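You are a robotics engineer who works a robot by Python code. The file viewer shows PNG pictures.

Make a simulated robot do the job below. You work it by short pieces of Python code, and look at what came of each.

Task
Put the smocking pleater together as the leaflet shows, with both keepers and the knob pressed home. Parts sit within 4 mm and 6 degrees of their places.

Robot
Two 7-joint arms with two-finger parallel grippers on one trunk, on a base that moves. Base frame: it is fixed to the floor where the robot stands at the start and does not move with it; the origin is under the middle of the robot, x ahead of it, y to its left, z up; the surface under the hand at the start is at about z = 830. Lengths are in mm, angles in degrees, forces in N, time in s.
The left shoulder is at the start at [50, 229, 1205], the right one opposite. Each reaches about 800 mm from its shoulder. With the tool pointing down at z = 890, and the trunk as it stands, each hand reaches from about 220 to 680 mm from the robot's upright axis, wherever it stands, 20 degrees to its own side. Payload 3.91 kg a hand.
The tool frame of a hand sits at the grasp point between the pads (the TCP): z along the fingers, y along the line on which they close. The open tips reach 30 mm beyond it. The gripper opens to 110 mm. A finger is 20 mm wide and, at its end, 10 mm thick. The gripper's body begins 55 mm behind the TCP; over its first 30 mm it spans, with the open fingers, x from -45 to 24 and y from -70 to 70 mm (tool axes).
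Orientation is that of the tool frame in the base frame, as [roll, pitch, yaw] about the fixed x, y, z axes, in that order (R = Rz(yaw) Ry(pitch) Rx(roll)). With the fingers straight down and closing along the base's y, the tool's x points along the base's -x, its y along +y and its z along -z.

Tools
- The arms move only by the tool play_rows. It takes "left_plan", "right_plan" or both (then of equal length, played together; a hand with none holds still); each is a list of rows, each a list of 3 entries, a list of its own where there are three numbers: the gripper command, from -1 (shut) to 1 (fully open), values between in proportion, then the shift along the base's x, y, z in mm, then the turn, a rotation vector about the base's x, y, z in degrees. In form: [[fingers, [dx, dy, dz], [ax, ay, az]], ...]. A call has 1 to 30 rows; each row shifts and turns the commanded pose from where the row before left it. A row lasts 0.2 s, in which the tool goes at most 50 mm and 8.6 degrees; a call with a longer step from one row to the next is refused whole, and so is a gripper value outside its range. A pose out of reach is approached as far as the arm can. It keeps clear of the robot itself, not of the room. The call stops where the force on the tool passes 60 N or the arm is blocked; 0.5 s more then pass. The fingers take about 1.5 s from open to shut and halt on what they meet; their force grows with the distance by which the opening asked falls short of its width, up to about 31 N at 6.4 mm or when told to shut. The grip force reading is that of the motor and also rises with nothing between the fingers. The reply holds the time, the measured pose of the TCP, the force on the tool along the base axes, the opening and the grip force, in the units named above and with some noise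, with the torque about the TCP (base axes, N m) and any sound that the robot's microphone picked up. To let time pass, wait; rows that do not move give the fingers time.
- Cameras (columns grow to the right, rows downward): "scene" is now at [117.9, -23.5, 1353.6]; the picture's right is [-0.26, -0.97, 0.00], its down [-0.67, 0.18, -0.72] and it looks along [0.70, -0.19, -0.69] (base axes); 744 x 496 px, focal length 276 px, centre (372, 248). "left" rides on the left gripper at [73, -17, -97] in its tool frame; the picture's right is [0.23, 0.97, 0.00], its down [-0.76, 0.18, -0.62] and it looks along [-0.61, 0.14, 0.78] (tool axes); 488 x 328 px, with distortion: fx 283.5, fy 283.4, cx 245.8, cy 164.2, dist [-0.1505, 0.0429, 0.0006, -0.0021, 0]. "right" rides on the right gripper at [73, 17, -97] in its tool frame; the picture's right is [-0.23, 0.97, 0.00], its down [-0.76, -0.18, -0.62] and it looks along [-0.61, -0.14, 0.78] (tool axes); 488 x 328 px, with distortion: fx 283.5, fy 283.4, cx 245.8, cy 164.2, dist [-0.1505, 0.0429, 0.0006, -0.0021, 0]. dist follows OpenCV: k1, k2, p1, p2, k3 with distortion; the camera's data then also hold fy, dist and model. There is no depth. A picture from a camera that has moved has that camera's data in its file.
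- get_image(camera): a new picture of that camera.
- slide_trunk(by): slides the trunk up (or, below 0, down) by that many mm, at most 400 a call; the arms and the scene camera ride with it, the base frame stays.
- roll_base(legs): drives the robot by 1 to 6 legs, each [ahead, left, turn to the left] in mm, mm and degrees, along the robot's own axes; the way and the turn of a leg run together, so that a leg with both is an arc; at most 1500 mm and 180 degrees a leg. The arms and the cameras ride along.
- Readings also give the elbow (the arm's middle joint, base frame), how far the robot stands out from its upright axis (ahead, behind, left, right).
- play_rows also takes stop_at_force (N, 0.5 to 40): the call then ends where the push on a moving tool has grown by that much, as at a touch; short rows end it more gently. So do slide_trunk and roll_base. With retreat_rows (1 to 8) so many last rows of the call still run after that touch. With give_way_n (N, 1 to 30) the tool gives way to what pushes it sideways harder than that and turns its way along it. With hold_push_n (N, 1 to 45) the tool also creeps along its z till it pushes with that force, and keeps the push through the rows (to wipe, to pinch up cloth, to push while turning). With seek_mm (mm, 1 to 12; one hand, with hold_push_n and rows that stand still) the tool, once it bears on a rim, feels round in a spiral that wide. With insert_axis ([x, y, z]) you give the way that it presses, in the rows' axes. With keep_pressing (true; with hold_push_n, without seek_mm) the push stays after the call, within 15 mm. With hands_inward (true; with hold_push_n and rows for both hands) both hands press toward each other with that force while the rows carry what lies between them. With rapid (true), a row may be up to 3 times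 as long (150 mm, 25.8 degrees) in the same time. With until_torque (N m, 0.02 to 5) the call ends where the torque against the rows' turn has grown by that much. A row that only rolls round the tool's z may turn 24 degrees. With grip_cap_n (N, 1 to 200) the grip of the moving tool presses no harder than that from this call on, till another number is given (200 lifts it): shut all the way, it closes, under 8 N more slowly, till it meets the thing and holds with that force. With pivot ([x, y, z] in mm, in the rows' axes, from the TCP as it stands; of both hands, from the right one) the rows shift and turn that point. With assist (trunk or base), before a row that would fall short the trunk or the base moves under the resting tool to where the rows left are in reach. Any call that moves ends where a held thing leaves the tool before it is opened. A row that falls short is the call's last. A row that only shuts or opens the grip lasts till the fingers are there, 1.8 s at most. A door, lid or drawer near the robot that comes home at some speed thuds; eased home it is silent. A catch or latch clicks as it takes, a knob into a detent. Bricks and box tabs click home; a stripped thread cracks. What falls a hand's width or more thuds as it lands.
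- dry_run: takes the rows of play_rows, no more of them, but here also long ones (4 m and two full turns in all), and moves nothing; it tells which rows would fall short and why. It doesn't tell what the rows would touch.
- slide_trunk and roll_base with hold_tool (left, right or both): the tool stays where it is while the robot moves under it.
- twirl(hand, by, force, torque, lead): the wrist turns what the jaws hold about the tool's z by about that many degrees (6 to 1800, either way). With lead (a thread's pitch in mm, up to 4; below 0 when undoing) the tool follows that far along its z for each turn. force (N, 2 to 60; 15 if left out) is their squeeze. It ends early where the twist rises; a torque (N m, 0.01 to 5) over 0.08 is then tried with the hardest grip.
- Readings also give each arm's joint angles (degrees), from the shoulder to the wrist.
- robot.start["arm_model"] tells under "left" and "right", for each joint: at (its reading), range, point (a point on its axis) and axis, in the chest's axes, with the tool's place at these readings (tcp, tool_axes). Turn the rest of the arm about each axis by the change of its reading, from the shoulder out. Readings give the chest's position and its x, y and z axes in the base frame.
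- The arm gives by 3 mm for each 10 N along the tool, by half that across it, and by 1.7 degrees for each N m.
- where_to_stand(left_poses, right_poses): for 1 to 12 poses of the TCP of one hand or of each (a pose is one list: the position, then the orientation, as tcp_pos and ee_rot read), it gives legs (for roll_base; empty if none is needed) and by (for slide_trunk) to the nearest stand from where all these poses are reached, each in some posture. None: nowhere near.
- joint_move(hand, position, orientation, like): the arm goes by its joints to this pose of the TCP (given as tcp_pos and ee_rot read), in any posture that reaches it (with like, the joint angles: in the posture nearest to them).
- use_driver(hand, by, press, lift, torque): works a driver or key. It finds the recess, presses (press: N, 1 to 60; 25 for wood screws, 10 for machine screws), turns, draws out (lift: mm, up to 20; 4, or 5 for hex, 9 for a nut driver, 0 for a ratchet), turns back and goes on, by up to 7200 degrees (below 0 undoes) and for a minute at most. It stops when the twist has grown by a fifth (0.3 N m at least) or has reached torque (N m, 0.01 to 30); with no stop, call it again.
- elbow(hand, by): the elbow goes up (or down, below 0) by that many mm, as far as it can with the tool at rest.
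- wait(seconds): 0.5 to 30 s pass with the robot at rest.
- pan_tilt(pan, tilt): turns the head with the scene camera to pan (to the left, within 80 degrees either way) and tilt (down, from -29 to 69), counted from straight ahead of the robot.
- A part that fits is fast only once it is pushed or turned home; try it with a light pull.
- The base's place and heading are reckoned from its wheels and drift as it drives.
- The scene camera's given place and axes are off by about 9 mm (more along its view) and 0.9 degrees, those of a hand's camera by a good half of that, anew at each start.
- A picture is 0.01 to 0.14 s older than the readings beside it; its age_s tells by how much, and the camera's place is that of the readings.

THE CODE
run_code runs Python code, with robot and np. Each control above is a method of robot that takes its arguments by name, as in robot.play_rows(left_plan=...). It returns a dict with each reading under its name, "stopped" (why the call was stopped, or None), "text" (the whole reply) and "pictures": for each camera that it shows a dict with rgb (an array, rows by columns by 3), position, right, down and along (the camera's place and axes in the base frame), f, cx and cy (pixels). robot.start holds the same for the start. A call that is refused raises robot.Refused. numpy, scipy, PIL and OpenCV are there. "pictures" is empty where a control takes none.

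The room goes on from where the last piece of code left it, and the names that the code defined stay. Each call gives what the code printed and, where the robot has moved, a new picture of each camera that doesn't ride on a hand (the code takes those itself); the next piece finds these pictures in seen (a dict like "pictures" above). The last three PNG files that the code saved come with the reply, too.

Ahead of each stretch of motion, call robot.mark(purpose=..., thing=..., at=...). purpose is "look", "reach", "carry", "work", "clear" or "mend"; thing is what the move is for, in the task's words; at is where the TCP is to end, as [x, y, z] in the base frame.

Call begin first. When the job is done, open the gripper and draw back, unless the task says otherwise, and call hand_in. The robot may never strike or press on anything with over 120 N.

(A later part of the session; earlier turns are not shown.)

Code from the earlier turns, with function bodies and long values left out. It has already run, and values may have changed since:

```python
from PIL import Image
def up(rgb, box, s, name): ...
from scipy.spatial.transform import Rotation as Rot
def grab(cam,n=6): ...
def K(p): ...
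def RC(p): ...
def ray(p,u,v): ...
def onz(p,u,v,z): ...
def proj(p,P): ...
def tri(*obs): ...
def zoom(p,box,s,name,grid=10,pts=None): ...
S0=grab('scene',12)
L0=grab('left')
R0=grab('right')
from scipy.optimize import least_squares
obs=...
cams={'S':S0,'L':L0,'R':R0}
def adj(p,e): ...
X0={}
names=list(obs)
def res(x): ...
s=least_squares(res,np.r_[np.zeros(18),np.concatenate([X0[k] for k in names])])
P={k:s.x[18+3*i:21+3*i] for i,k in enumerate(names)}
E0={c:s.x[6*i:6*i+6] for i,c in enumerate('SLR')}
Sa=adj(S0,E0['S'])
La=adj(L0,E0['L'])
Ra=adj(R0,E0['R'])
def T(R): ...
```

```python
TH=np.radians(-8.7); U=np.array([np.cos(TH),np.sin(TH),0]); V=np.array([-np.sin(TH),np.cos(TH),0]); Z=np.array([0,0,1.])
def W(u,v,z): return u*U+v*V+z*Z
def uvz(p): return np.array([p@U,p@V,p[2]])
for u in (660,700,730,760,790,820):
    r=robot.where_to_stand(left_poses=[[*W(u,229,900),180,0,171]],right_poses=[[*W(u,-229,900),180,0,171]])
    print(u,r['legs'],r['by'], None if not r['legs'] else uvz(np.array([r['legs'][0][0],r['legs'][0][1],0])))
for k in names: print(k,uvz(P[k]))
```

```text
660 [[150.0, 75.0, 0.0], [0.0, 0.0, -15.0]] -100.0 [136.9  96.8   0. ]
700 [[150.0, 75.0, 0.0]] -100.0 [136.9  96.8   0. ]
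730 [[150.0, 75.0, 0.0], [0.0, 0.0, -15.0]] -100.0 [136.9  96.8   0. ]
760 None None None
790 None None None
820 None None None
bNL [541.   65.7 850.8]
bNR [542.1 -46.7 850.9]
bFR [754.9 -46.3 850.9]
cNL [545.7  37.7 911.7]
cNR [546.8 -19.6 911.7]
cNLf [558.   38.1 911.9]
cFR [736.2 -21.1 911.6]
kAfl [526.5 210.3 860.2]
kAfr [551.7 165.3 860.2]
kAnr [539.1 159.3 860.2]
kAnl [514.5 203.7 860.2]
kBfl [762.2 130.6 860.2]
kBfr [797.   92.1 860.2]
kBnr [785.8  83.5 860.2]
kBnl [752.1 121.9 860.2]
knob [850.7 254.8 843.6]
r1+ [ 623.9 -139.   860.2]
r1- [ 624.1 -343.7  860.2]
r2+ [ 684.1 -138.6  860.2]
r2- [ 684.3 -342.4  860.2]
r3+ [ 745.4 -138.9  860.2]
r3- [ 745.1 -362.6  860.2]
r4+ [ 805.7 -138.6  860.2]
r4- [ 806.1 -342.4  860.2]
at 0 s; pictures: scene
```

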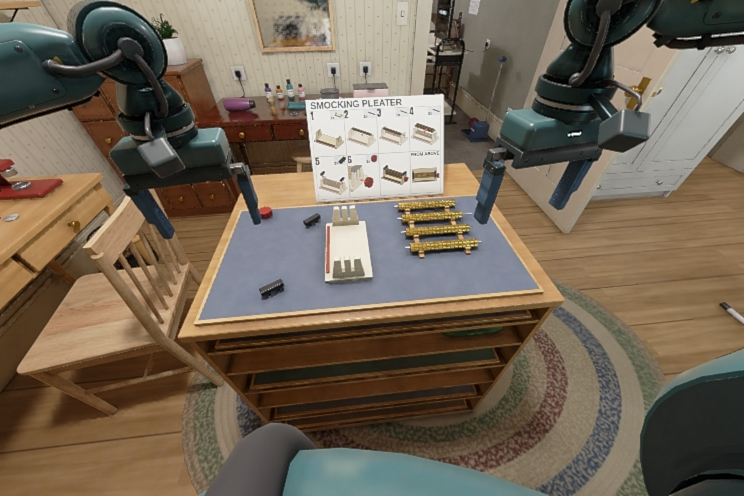

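```python
AM=robot.start['arm_model']
def fk(h,q):
    m=AM[h]; R=np.eye(3); t=np.zeros(3); pts=[]
    for i in range(7):
        p=np.array(m['point'][i]); pts.append(R@p+t)
        a=np.array(m['axis'][i]); Ri=Rot.from_rotvec(a/np.linalg.norm(a)*np.radians(q[i]-m['at'][i])).as_matrix()
        t=R@(p-Ri@p)+t; R=R@Ri
    return R@np.array(m['tcp'])+t, R@np.array(m['tool_axes']).T, pts
def ik(h,p,R,chest,q0=None,tries=8,seed=0):
    cp,cR=chest; pl=cR.T@(p-cp); Rl=cR.T@R
    rg=np.array(AM[h]['range']); rng=np.random.default_rng(seed); out=[]
    for k in range(tries):
        qs=np.array(q0 if (q0 is not None and k==0) else rng.uniform(rg[:,0]*.8,rg[:,1]*.8),float); qs=np.clip(qs,rg[:,0]+3,rg[:,1]-3)
        def f(q):
            a,b,_=fk(h,q); return np.r_[a-pl,200*Rot.from_matrix(b@Rl.T).as_rotvec(),0.3*((q-rg.mean(1))/(rg[:,1]-rg[:,0])*2)**3]
        s=least_squares(f,qs,bounds=(rg[:,0]+2,rg[:,1]-2),max_nfev=60)
        out.append((round(float(np.linalg.norm(s.fun[:6])),1),s.x.round(),(cR@fk(h,s.x)[2][3]+cp).round()))
    out.sort(key=lambda o:o[0]); return out
def ori(zdir,xdir):
    z=np.array(zdir,float); z/=np.linalg.norm(z); x=np.array(xdir,float); x-=z*(x@z); x/=np.linalg.norm(x); return np.array([x,np.cross(z,x),z]).T
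def tilt(d,a): return -Z*np.cos(np.radians(a))+d*np.sin(np.radians(a))
Rt=np.array([U,V,Z]).T
def show(nm,h,tip,R,chest,back=27):
    o=ik(h,tip-R[:,2]*back,R,chest,AM[h]['at'],1)
    print(nm,o[0][0],o[0][1],uvz(o[0][2]))
for v0 in (30,70):
    ch=(W(130,v0,1115),Rt); print('v0',v0)
    show('r1','right',W(624,-241,860),ori(-Z,V),ch)
    show('r3','right',W(745,-241,860),ori(-Z,V),ch)
    show('r3t','right',W(745,-241,860),ori(tilt(U,15),V),ch)
    show('r4t','right',W(805,-241,860),ori(tilt(U,25),V),ch)
    show('r3 x-v','right',W(745,-241,860),ori(tilt(U,15),-V),ch)
    for xs in (1,-1):
        show('place0 x%d'%xs,'right',W(647,-2,880),ori(-Z,xs*U),ch)
        show('place- x%d'%xs,'right',W(647,20,880),ori(tilt(-V,42),xs*U),ch)
        show('place+ x%d'%xs,'right',W(647,-2,900),ori(tilt(V,42),xs*U),ch)
        show('knob x%d'%xs,'left',W(850,255,846),ori(tilt(U,45),xs*U),ch,20)
        show('knobin x%d'%xs,'left',W(520,20,880),ori(tilt(U,45),xs*U),ch,20)
```

```text
v0 30
r1 0.0 [-61. 140.  39.  93. -67.  60. -52.] [ 404.1 -386.3 1221. ]
r3 55.9 [-64. 145.  39.  77. -59.  54. -65.] [ 421.3 -366.5 1216. ]
r3t 23.5 [-64. 145.  38.  82. -70.  44. -55.] [ 421.3 -366.5 1215. ]
r4t 47.4 [-64. 145.  36.  81. -78.  31. -50.] [ 421.4 -367.5 1215. ]
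r3 x-v 90.8 [ -59.  145.   24.  100. -128.   22. -170.] [ 411.7 -370.  1232. ]
place0 x1 109.4 [-64. 145.  57. 106. -75.  50.  63.] [ 421.8 -363.4 1221. ]
place- x1 220.6 [-64. 145.  63. 113. -91.  69.  70.] [ 421.7 -362.4 1223. ]
place+ x1 42.9 [-64. 145.  46.  99. -24.  30.  17.] [ 422.1 -365.4 1217. ]
knob x1 0.0 [  80.   32.  -95.   65. -130.   43.   54.] [ 450.1  403.7 1063. ]
knobin x1 0.0 [  93.    7. -111.  125. -138.   96.  123.] [ 489.5  278.3 1126. ]
place0 x-1 109.4 [ -64.  145.   57.  106.  -75.   50. -117.] [ 421.8 -363.4 1221. ]
place- x-1 220.6 [ -64.  145.   63.  113.  -91.   69. -110.] [ 421.7 -362.4 1223. ]
place+ x-1 42.8 [ -64.  145.   46.   99.  -24.   30. -163.] [ 422.1 -365.4 1217. ]
knob x-1 0.0 [  84.   31. -103.   65. -127.   40. -123.] [ 453.4  402.2 1080. ]
knobin x-1 0.0 [ 101.    4. -116.  125. -133.   90.  -51.] [ 486.9  262.7 1164. ]
v0 70
r1 0.0 [-58. 138.  33.  92. -64.  58. -59.] [ 390.7 -358.  1227. ]
r3 47.0 [-64. 145.  36.  72. -55.  55. -71.] [ 421.3 -327.  1215. ]
r3t 12.8 [-64. 145.  34.  77. -63.  44. -64.] [ 421.5 -328.  1214. ]
r4t 37.0 [-64. 145.  32.  76. -69.  31. -60.] [ 421.5 -328.  1214. ]
r3 x-v 89.2 [ -56.  145.   16.   97. -130.   14. -170.] [ 405.  -332.6 1241. ]
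place0 x1 84.5 [-64. 145.  56. 104. -74.  53.  59.] [ 421.7 -322.9 1220. ]
place- x1 194.7 [-64. 145.  61. 112. -92.  73.  69.] [ 421.7 -322.9 1222. ]
place+ x1 22.1 [-64. 145.  43.  94. -18.  36.   9.] [ 422.2 -325.9 1217. ]
knob x1 0.0 [  81.   27.  -97.   65. -131.   45.   59.] [ 461.7  420.7 1067. ]
knobin x1 0.0 [  92.    0. -108.  118. -136.   97.  122.] [ 490.1  281.4 1118. ]
place0 x-1 84.5 [ -64.  145.   56.  104.  -74.   53. -121.] [ 421.7 -322.9 1220. ]
place- x-1 194.7 [ -64.  145.   61.  112.  -92.   73. -111.] [ 421.7 -322.9 1222. ]
place+ x-1 22.1 [ -64.  145.   43.   94.  -18.   36. -170.] [ 422.2 -325.9 1217. ]
knob x-1 0.0 [  84.   26. -104.   65. -128.   43. -118.] [ 464.9  419.2 1081. ]
knobin x-1 0.0 [ 103.   -4. -116.  118. -129.   87.  -50.] [ 481.5  257.8 1175. ]
at 0 s; pictures: none, as the robot has not moved
```

```python
def show(nm,h,tip,R,chest,back=27,q0=[100,25,-90,80,-80,80,0]):
    o=ik(h,tip-R[:,2]*back,R,chest,q0,1)
    print(nm,o[0][0],o[0][1],uvz(o[0][2]))
for v0,zc in ((20,1115),(60,1115),(60,1160)):
    ch=(W(130,v0,zc),Rt); print('v0',v0,zc)
    show('r1','right',W(624,-241,860),ori(-Z,V),ch)
    show('r1-','right',W(624,-241,860),ori(-Z,-V),ch)
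    show('r3','right',W(745,-241,860),ori(-Z,V),ch)
    show('r3t','right',W(745,-241,860),ori(tilt(U,15),V),ch)
    show('r4t','right',W(805,-241,860),ori(tilt(U,25),V),ch)
    show('r3 x-v','right',W(745,-241,860),ori(tilt(U,15),-V),ch)
    for xs in (1,-1):
        show('place0 x%d'%xs,'right',W(647,-2,880),ori(-Z,xs*U),ch)
        show('place- x%d'%xs,'right',W(647,20,880),ori(tilt(-V,42),xs*U),ch)
        show('place+ x%d'%xs,'right',W(647,-2,900),ori(tilt(V,42),xs*U),ch)
        show('knob x%d'%xs,'left',W(850,255,846),ori(tilt(U,45),xs*U),ch,20)
        show('knobin x%d'%xs,'left',W(520,20,880),ori(tilt(U,45),xs*U),ch,20)
```

```text
v0 20 1115
r1 0.0 [ 91.  50. -98.  94. -90.  83. -46.] [ 395.9 -432.1 1116. ]
r1- 0.0 [ 91.  50. -98.  94. -90.  83. 134.] [ 396.1 -433.1 1116. ]
r3 0.0 [ 89.  28. -97.  51. -86.  84. -67.] [ 462.6 -338.9 1109. ]
r3t 0.0 [  87.   40.  -93.   74. -100.   72.  -54.] [ 430.3 -392.4 1099. ]
r4t 0.0 [  84.   35.  -91.   64. -106.   63.  -57.] [ 444.2 -371.1 1088. ]
r3 x-v 0.0 [  86.   40.  -91.   74. -101.   73.  126.] [ 430.3 -392.4 1095. ]
place0 x1 0.0 [  95.   12. -101.   74.  -82.   82.   61.] [ 486.9 -253.3 1138. ]
place- x1 8.5 [  87.  -21. -105.   36. -105.  113.   54.] [ 461.4  -80.1 1095. ]
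place+ x1 0.0 [ 79.  34. -84.  86. -69.  58.  42.] [ 442.6 -367.3 1067. ]
knob x1 0.0 [  79.   33.  -94.   65. -129.   43.   52.] [ 446.8  399.2 1063. ]
knobin x1 0.0 [ 100.    6. -116.  126. -135.   90.  128.] [ 486.7  263.7 1161. ]
place0 x-1 0.0 [  95.   12. -101.   74.  -83.   82. -119.] [ 486.9 -253.3 1136. ]
place- x-1 8.4 [  87.  -21. -105.   36. -105.  113. -126.] [ 461.4  -80.1 1095. ]
place+ x-1 0.0 [  72.   33.  -73.   86.  -76.   64. -136.] [ 438.9 -362.8 1038. ]
knob x-1 0.0 [  85.   32. -105.   65. -125.   39. -123.] [ 452.3  396.  1086. ]
knobin x-1 0.0 [  93.    9. -110.  126. -139.   96.  -58.] [ 489.2  280.2 1123. ]
v0 60 1115
r1 0.0 [ 90.  54. -97.  92. -90.  83. -52.] [ 377.2 -408.7 1113. ]
r1- 0.0 [ 90.  54. -97.  92. -90.  83. 128.] [ 377.2 -408.7 1113. ]
r3 0.0 [ 89.  31. -97.  49. -86.  84. -72.] [ 454.7 -313.8 1107. ]
r3t 0.0 [ 86.  44. -91.  72. -99.  72. -59.] [ 417.5 -368.1 1097. ]
r4t 0.0 [  83.   39.  -89.   63. -105.   62.  -62.] [ 433.4 -346.4 1086. ]
r3 x-v 0.0 [  85.   44.  -90.   72. -100.   73.  120.] [ 417.5 -368.1 1093. ]
place0 x1 0.0 [  95.   18. -102.   79.  -83.   81.   60.] [ 479.1 -248.4 1140. ]
place- x1 0.0 [  92.  -16. -115.   45.  -92.  109.   56.] [ 473.8  -68.1 1119. ]
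place+ x1 0.0 [ 81.  40. -87.  87. -64.  58.  37.] [ 428.2 -352.3 1078. ]
knob x1 0.0 [  81.   28.  -97.   65. -131.   45.   58.] [ 459.2  417.3 1066. ]
knobin x1 0.0 [ 100.   -1. -114.  120. -131.   91.  128.] [ 486.4  265.6 1158. ]
place0 x-1 0.0 [  95.   18. -101.   79.  -83.   82. -120.] [ 479.1 -248.4 1137. ]
place- x-1 0.0 [  92.  -16. -116.   45.  -92.  109. -124.] [ 473.8  -68.1 1119. ]
place+ x-1 0.0 [  72.   39.  -72.   87.  -74.   66. -140.] [ 423.4 -347.  1041. ]
knob x-1 0.0 [  86.   27. -107.   65. -127.   41. -118.] [ 463.9  412.9 1088. ]
knobin x-1 0.0 [  92.    2. -109.  120. -136.   96.  -58.] [ 490.2  280.4 1120. ]
v0 60 1160
r1 0.0 [ 83.  53. -95.  91. -95.  80. -52.] [ 378.8 -406.4 1133. ]
r1- 0.0 [ 82.  53. -94.  91. -95.  80. 128.] [ 378.8 -406.4 1131. ]
r3 0.0 [ 83.  30. -94.  47. -89.  80. -73.] [ 455.8 -307.6 1126. ]
r3t 0.0 [  80.   42.  -90.   70. -102.   68.  -60.] [ 418.9 -363.8 1118. ]
r4t 0.0 [  78.   37.  -89.   60. -107.   58.  -62.] [ 434.5 -340.2 1109. ]
r3 x-v 0.0 [  79.   42.  -88.   70. -104.   69.  120.] [ 417.7 -363.  1113. ]
place0 x1 0.0 [  89.   18. -101.   78.  -88.   79.   60.] [ 480.8 -246.1 1153. ]
place- x1 0.0 [  85.  -17. -113.   40.  -99.  108.   56.] [ 469.7  -61.7 1127. ]
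place+ x1 0.0 [ 72.  39. -81.  85. -70.  58.  35.] [ 423.4 -347.  1085. ]
knob x1 0.0 [  76.   26.  -98.   60. -134.   40.   60.] [ 459.   405.1 1089. ]
knobin x1 0.0 [  91.   -1. -117.  116. -140.   92.  128.] [ 489.4  266.1 1155. ]
place0 x-1 0.0 [  89.   18. -100.   78.  -88.   79. -120.] [ 480.8 -246.1 1152. ]
place- x-1 0.0 [  85.  -17. -114.   40.  -99.  108. -124.] [ 469.7  -61.7 1128. ]
place+ x-1 0.0 [  78.   39.  -89.   85.  -64.   54. -147.] [ 427.6 -348.3 1106. ]
knob x-1 0.0 [  79.   25. -104.   60. -132.   38. -117.] [ 463.3  403.7 1102. ]
knobin x-1 0.0 [  84.    2. -112.  116. -145.   97.  -59.] [ 488.   282.1 1119. ]
at 0 s; pictures: none, as the robot has not moved
```

```python
robot.mark(purpose="reach",thing="rollers",at=[*W(130+374,65-301,1061)])
r=robot.roll_base(legs=[[133,54,-8.7]]); print(r['text'])
if r['stopped'] is None:
    r=robot.slide_trunk(by=-80); print(r['text'])
S1=grab('scene',10); L1=grab('left'); R1=grab('right')
Image.fromarray(np.hstack([L1['rgb'],R1['rgb']])).resize((1952,656),Image.LANCZOS).save('c.png')
```

```text
t: 1.6
left_tcp_pos: [640.2, 90.8, 1115.9]
left_ee_rot: [180.0, -0.1, 171.7]
left_contact_force: [-0.3, 0.0, -1.4]
left_ft_torque: [0.0, -0.01, 0.0]
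left_gripper_width: 110.1
left_grasp_force: 0.0
left_joint angles: [101.7, 29.7, -88.4, 88.5, -80.0, 97.6, -120.4]
left_elbow: [512.2, 357.9, 1262.9]
right_tcp_pos: [464.2, -309.3, 1139.9]
right_ee_rot: [-180.0, 0.1, 171.7]
right_contact_force: [-0.6, -0.4, 0.0]
right_ft_torque: [-0.01, 0.0, 0.0]
right_gripper_width: 110.0
right_grasp_force: 0.1
right_joint angles: [-23.7, 122.9, 34.0, 116.5, -60.5, 82.2, -139.2]
right_elbow: [203.0, -455.3, 1361.7]
trunk travel left (down, up): [-425.0, 78.0]
robot x, y, heading: [137.5, 43.2, -8.4]
stands out: [538.0, 295.0, 427.0, 557.0]
chest position: [136.6, 43.6, 1205.3]
chest axes: [[0.9894, -0.1451, -0.0007], [0.1451, 0.9894, -0.0001], [0.0007, 0.0, 1.0]]
head pan, tilt: [-14.9, 43.6]
t: 3.2
left_tcp_pos: [639.6, 89.8, 1036.0]
left_ee_rot: [180.0, -0.1, 171.6]
left_contact_force: [-0.4, -1.0, -0.2]
left_ft_torque: [-0.03, 0.02, -0.01]
left_gripper_width: 110.1
left_grasp_force: 0.1
left_joint angles: [101.6, 29.7, -88.3, 88.5, -80.0, 97.6, -120.4]
left_elbow: [512.4, 356.9, 1184.0]
right_tcp_pos: [463.8, -310.7, 1060.4]
right_ee_rot: [-180.0, 0.2, 171.7]
right_contact_force: [-0.7, 0.5, 0.2]
right_ft_torque: [0.01, -0.02, 0.01]
right_gripper_width: 110.0
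right_grasp_force: 0.0
right_joint angles: [-23.8, 122.8, 34.2, 116.5, -60.6, 82.3, -139.2]
right_elbow: [197.2, -454.7, 1280.2]
trunk travel left (down, up): [-345.0, 158.0]
robot x, y, heading: [138.0, 43.4, -8.5]
stands out: [537.0, 295.0, 427.0, 558.0]
chest position: [136.4, 42.6, 1125.1]
chest axes: [[0.9894, -0.1454, 0.0001], [0.1454, 0.9894, 0.0], [-0.0001, 0.0001, 1.0]]
head pan, tilt: [-14.9, 43.5]
at 3 s; pictures: scene, c.png
```

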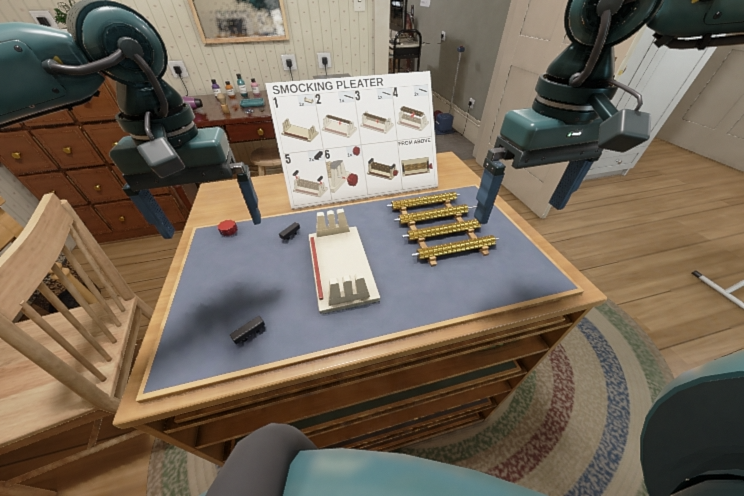

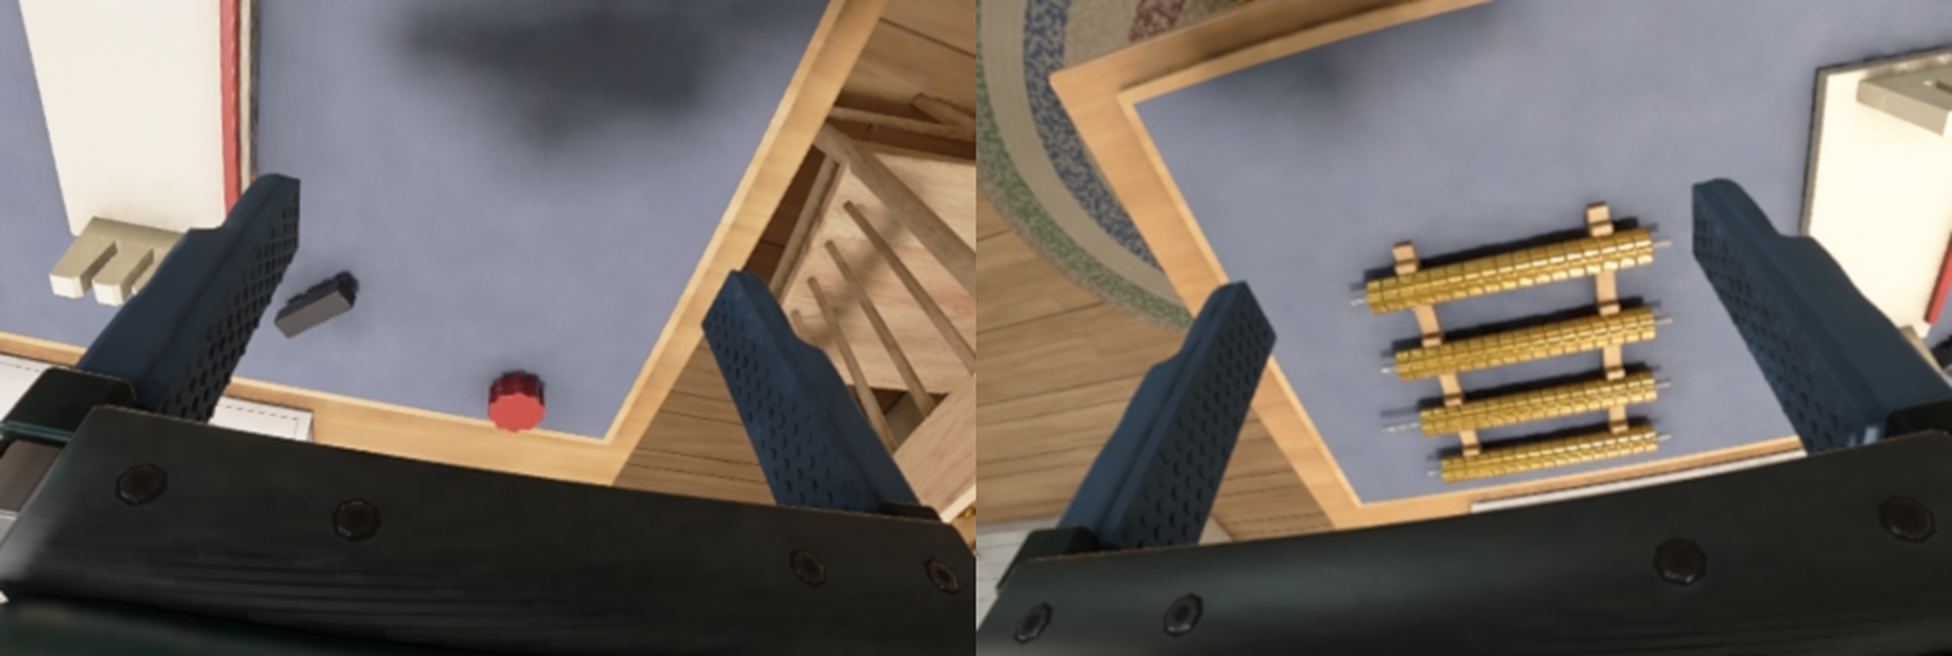

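```python
zoom(S1,(260,65,445,215),8,'a.png',0)
zoom(S1,(210,200,390,355),8,'b.png')
zoom(S1,(380,185,505,275),10,'c.png')
```

```text
at 3 s; pictures: a.png, b.png, c.png
```

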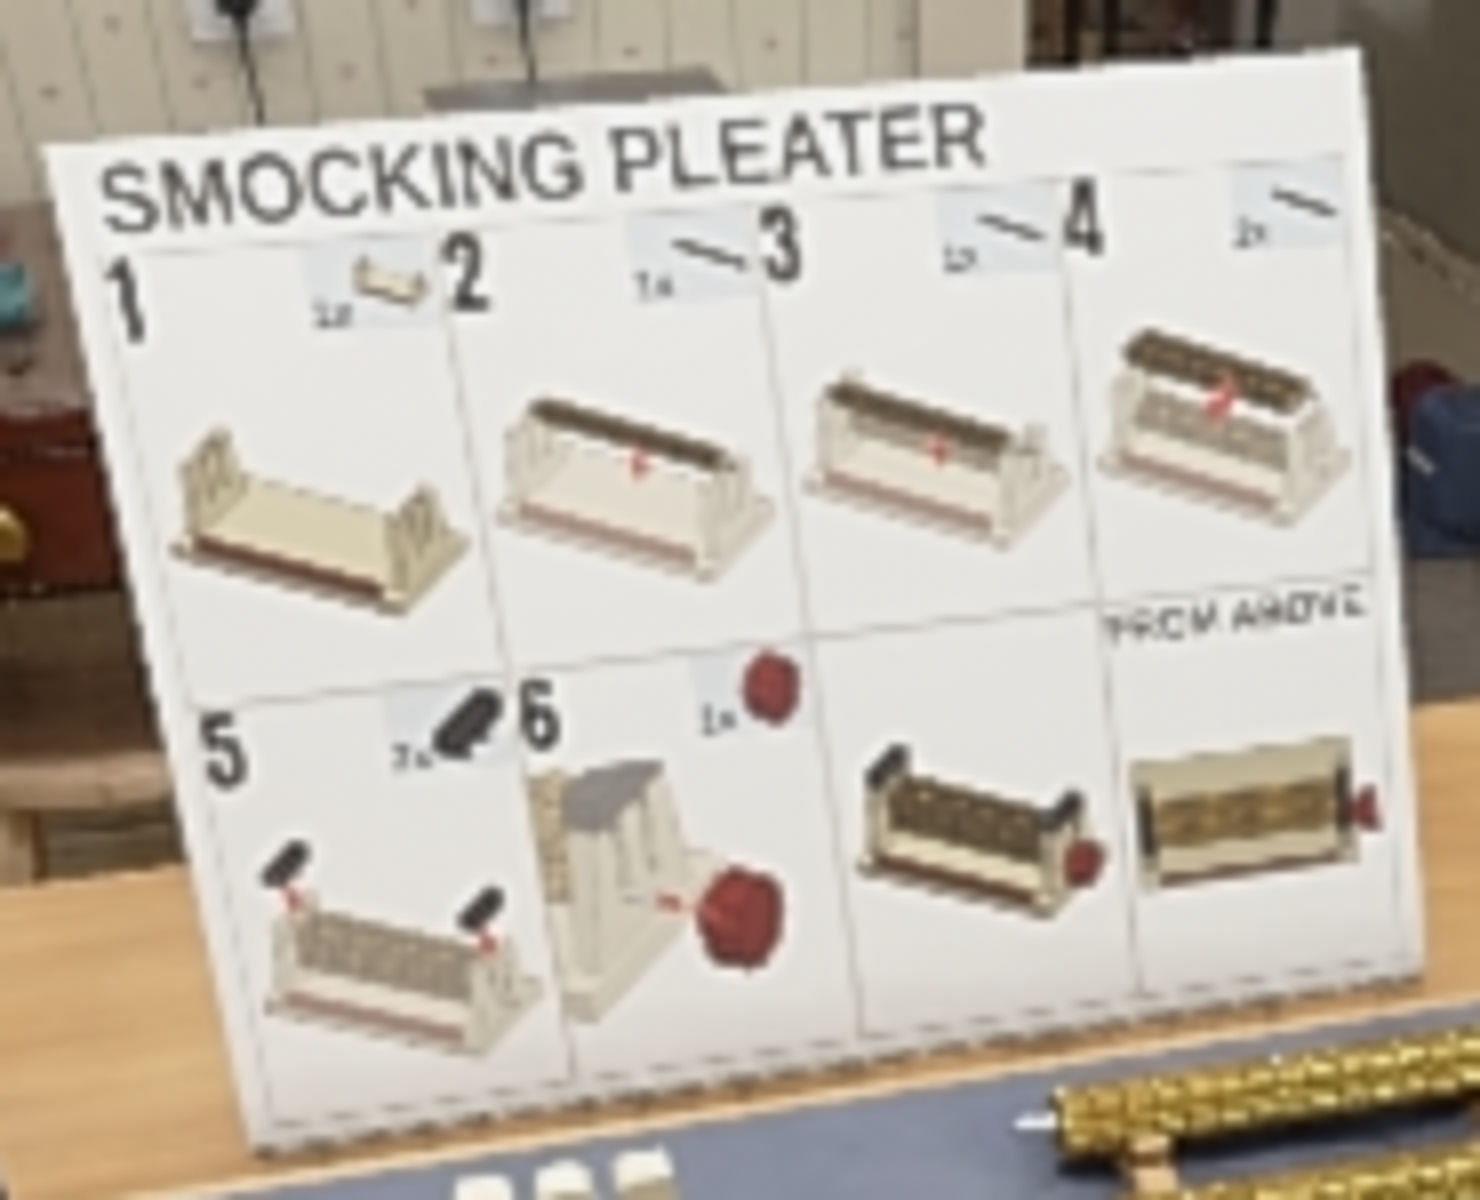

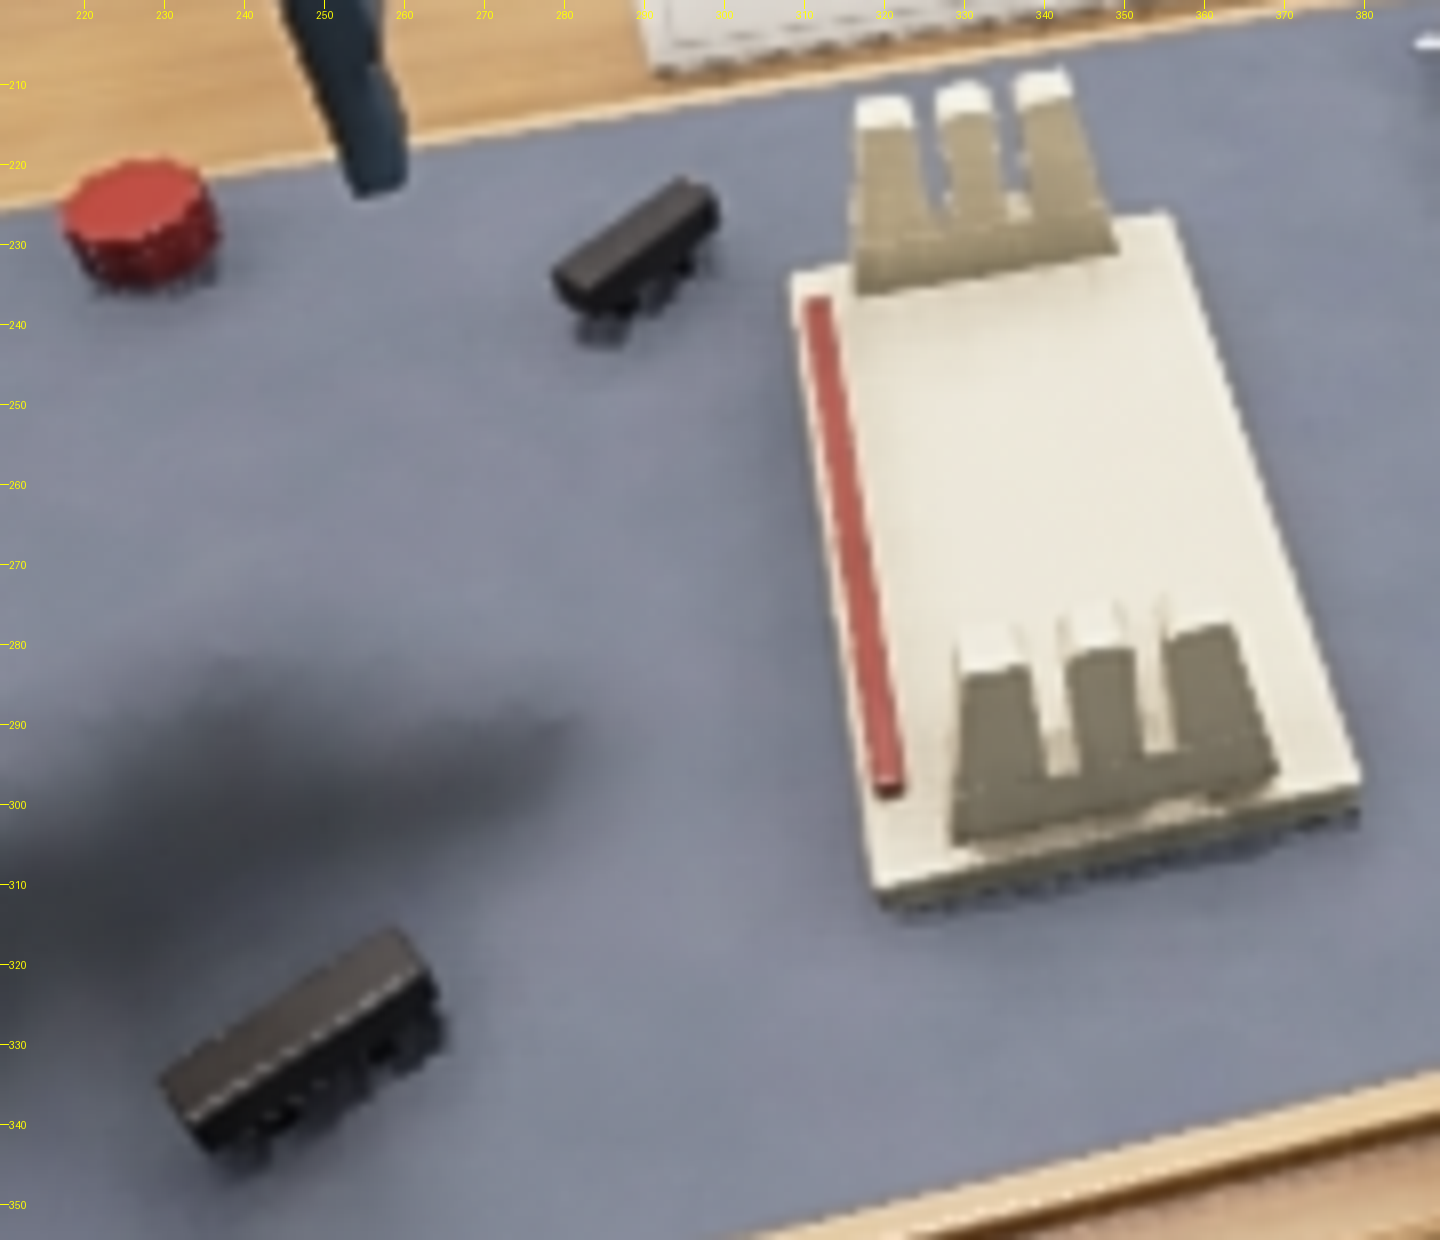

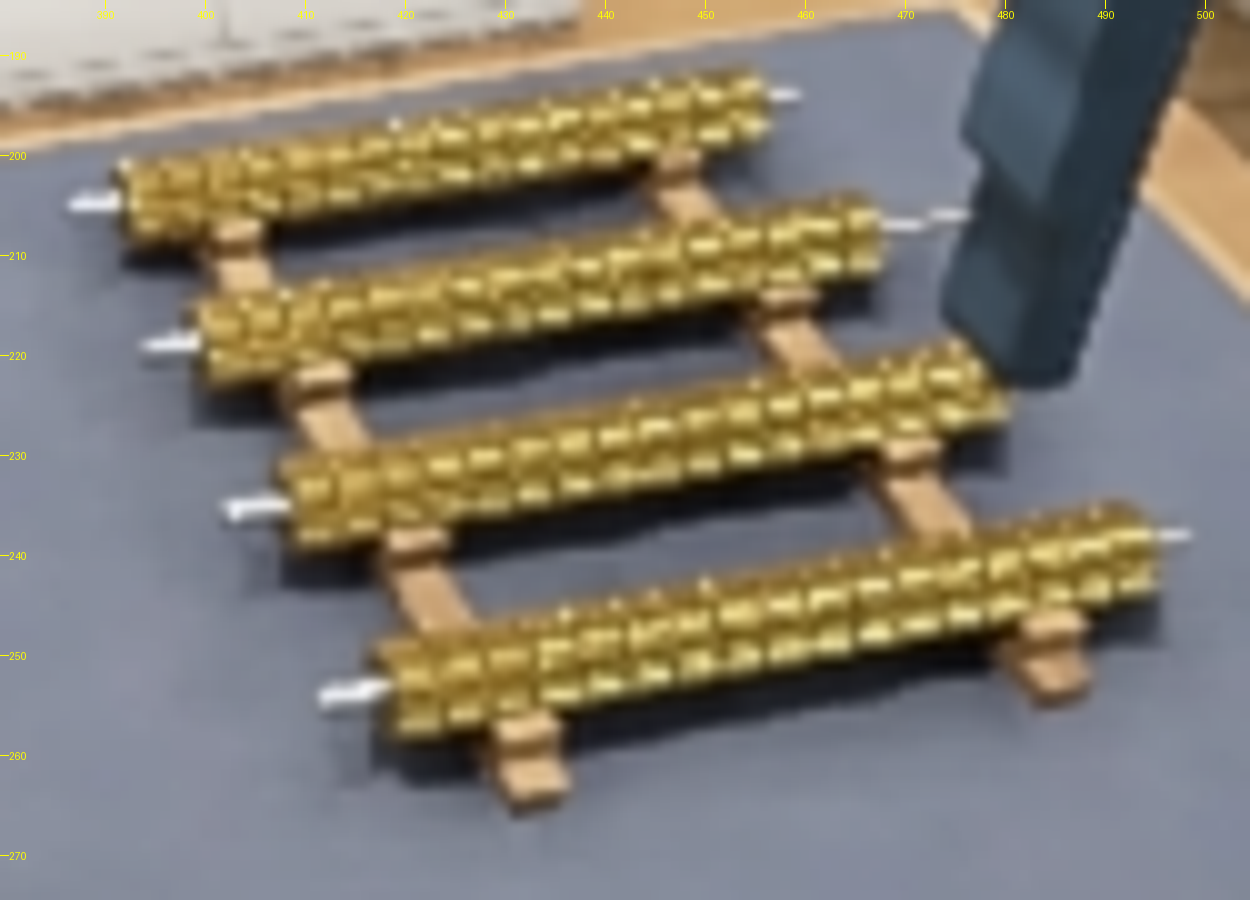

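```python
robot.mark(purpose="look",thing="leaflet",at=[464,-311,1060])
r=robot.pan_tilt(pan=24,tilt=14); print(r['head pan, tilt'])
S2=grab('scene',12)
print({k:v for k,v in S2.items() if k!='rgb'})
print(proj(S2,[W(893,102,835),W(893,-324,835),W(1000,102,1100),W(1000,-324,1100),W(546,9,912),W(742,9,912)]))
zoom(S2,(440,180,744,460),5,'a.png',0)
```

```text
[24.0, 14.1]
{'position': array([ 268.4,   67.2, 1325.9]), 'right': array([ 0.3, -1. ,  0. ]), 'down': array([-0.2, -0.1, -1. ]), 'along': array([ 0.9,  0.3, -0.2]), 'f': 276.4, 'cx': 372.0, 'cy': 248.0, 'age_s': 0.042}
[[480.6 384.2]
 [727.  452.8]
 [493.2 269.3]
 [729.8 297.8]
 [553.7 549.2]
 [535.1 418.7]]
at 5 s; pictures: scene, a.png
```

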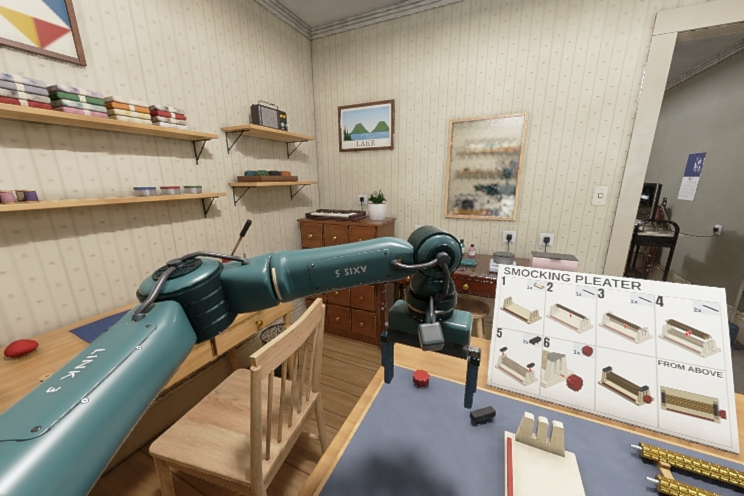

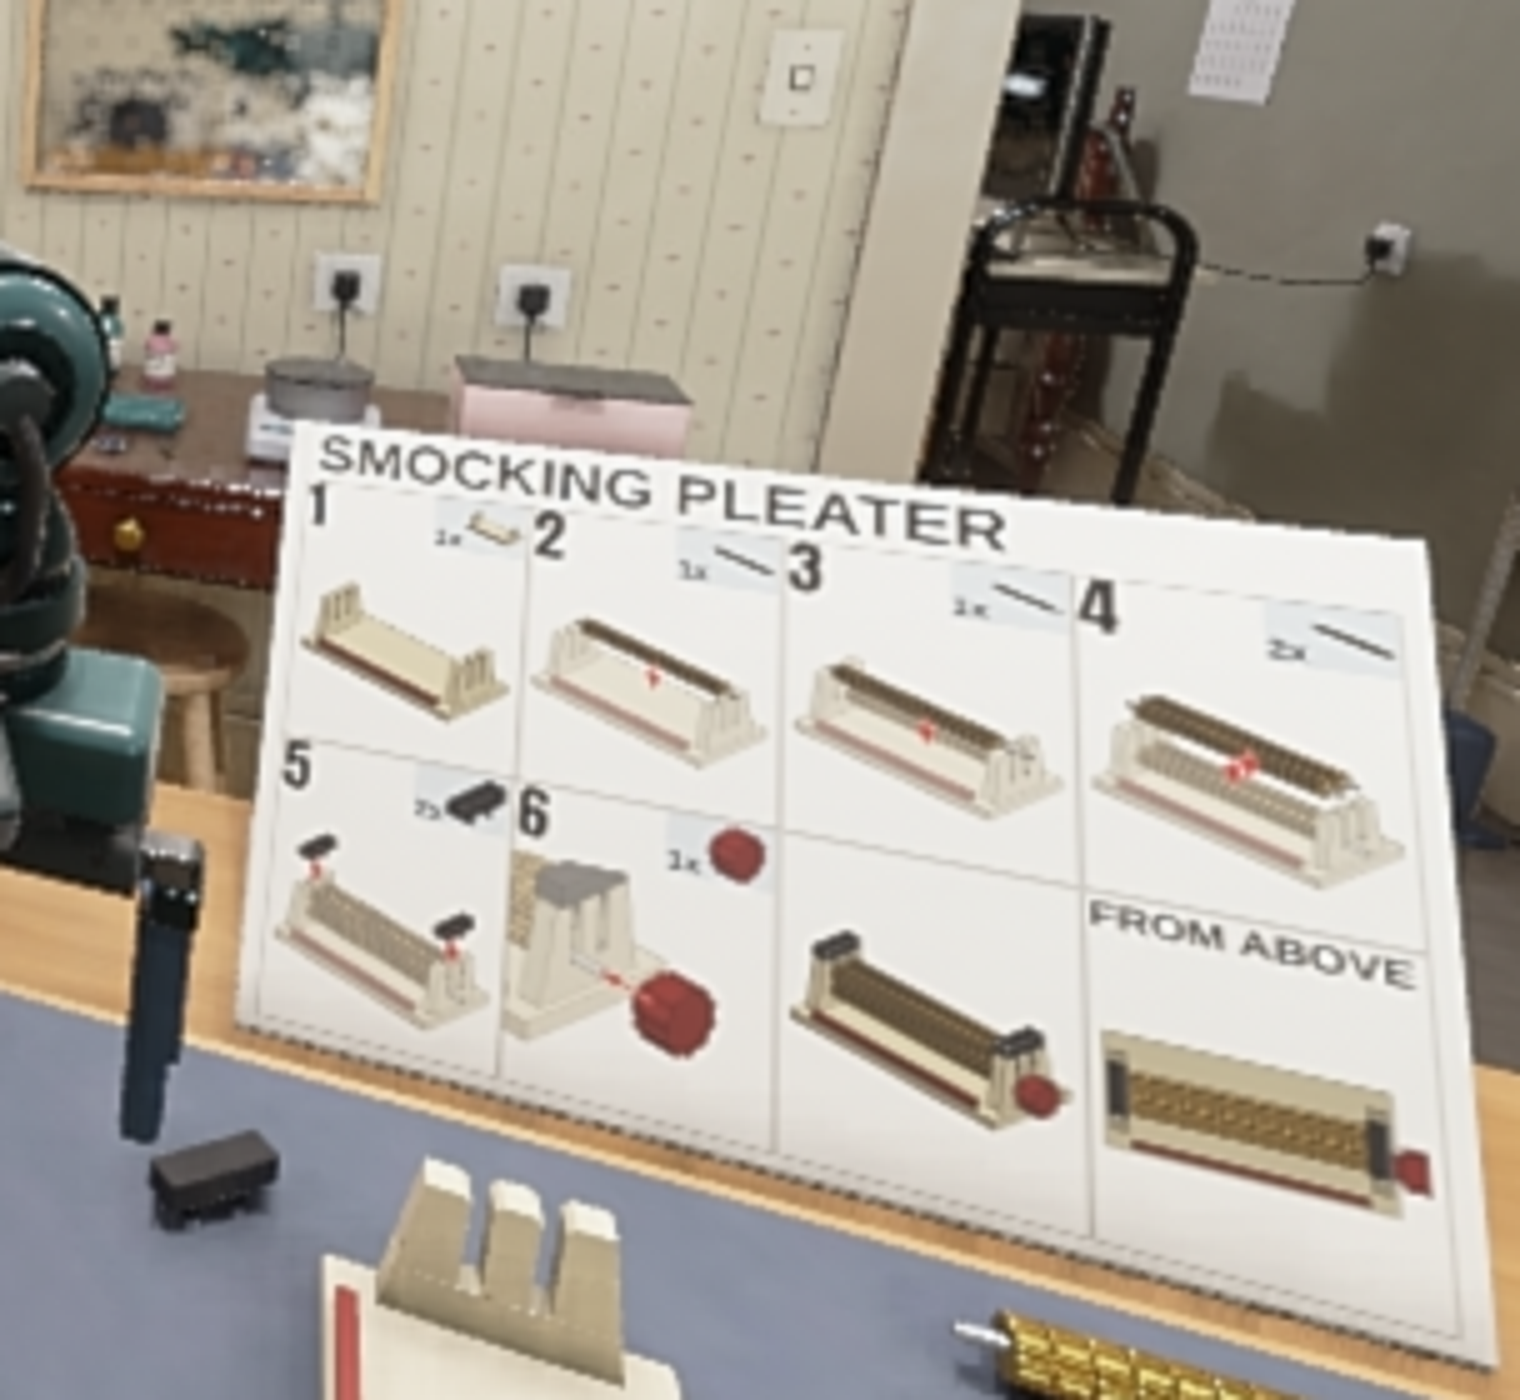

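```python
zoom(S2,(540,280,660,400),11,'a.png',0)
zoom(S2,(590,340,740,440),9,'b.png',0)
zoom(S2,(460,395,590,496),11,'c.png',10)
```

```text
at 5 s; pictures: a.png, b.png, c.png
```

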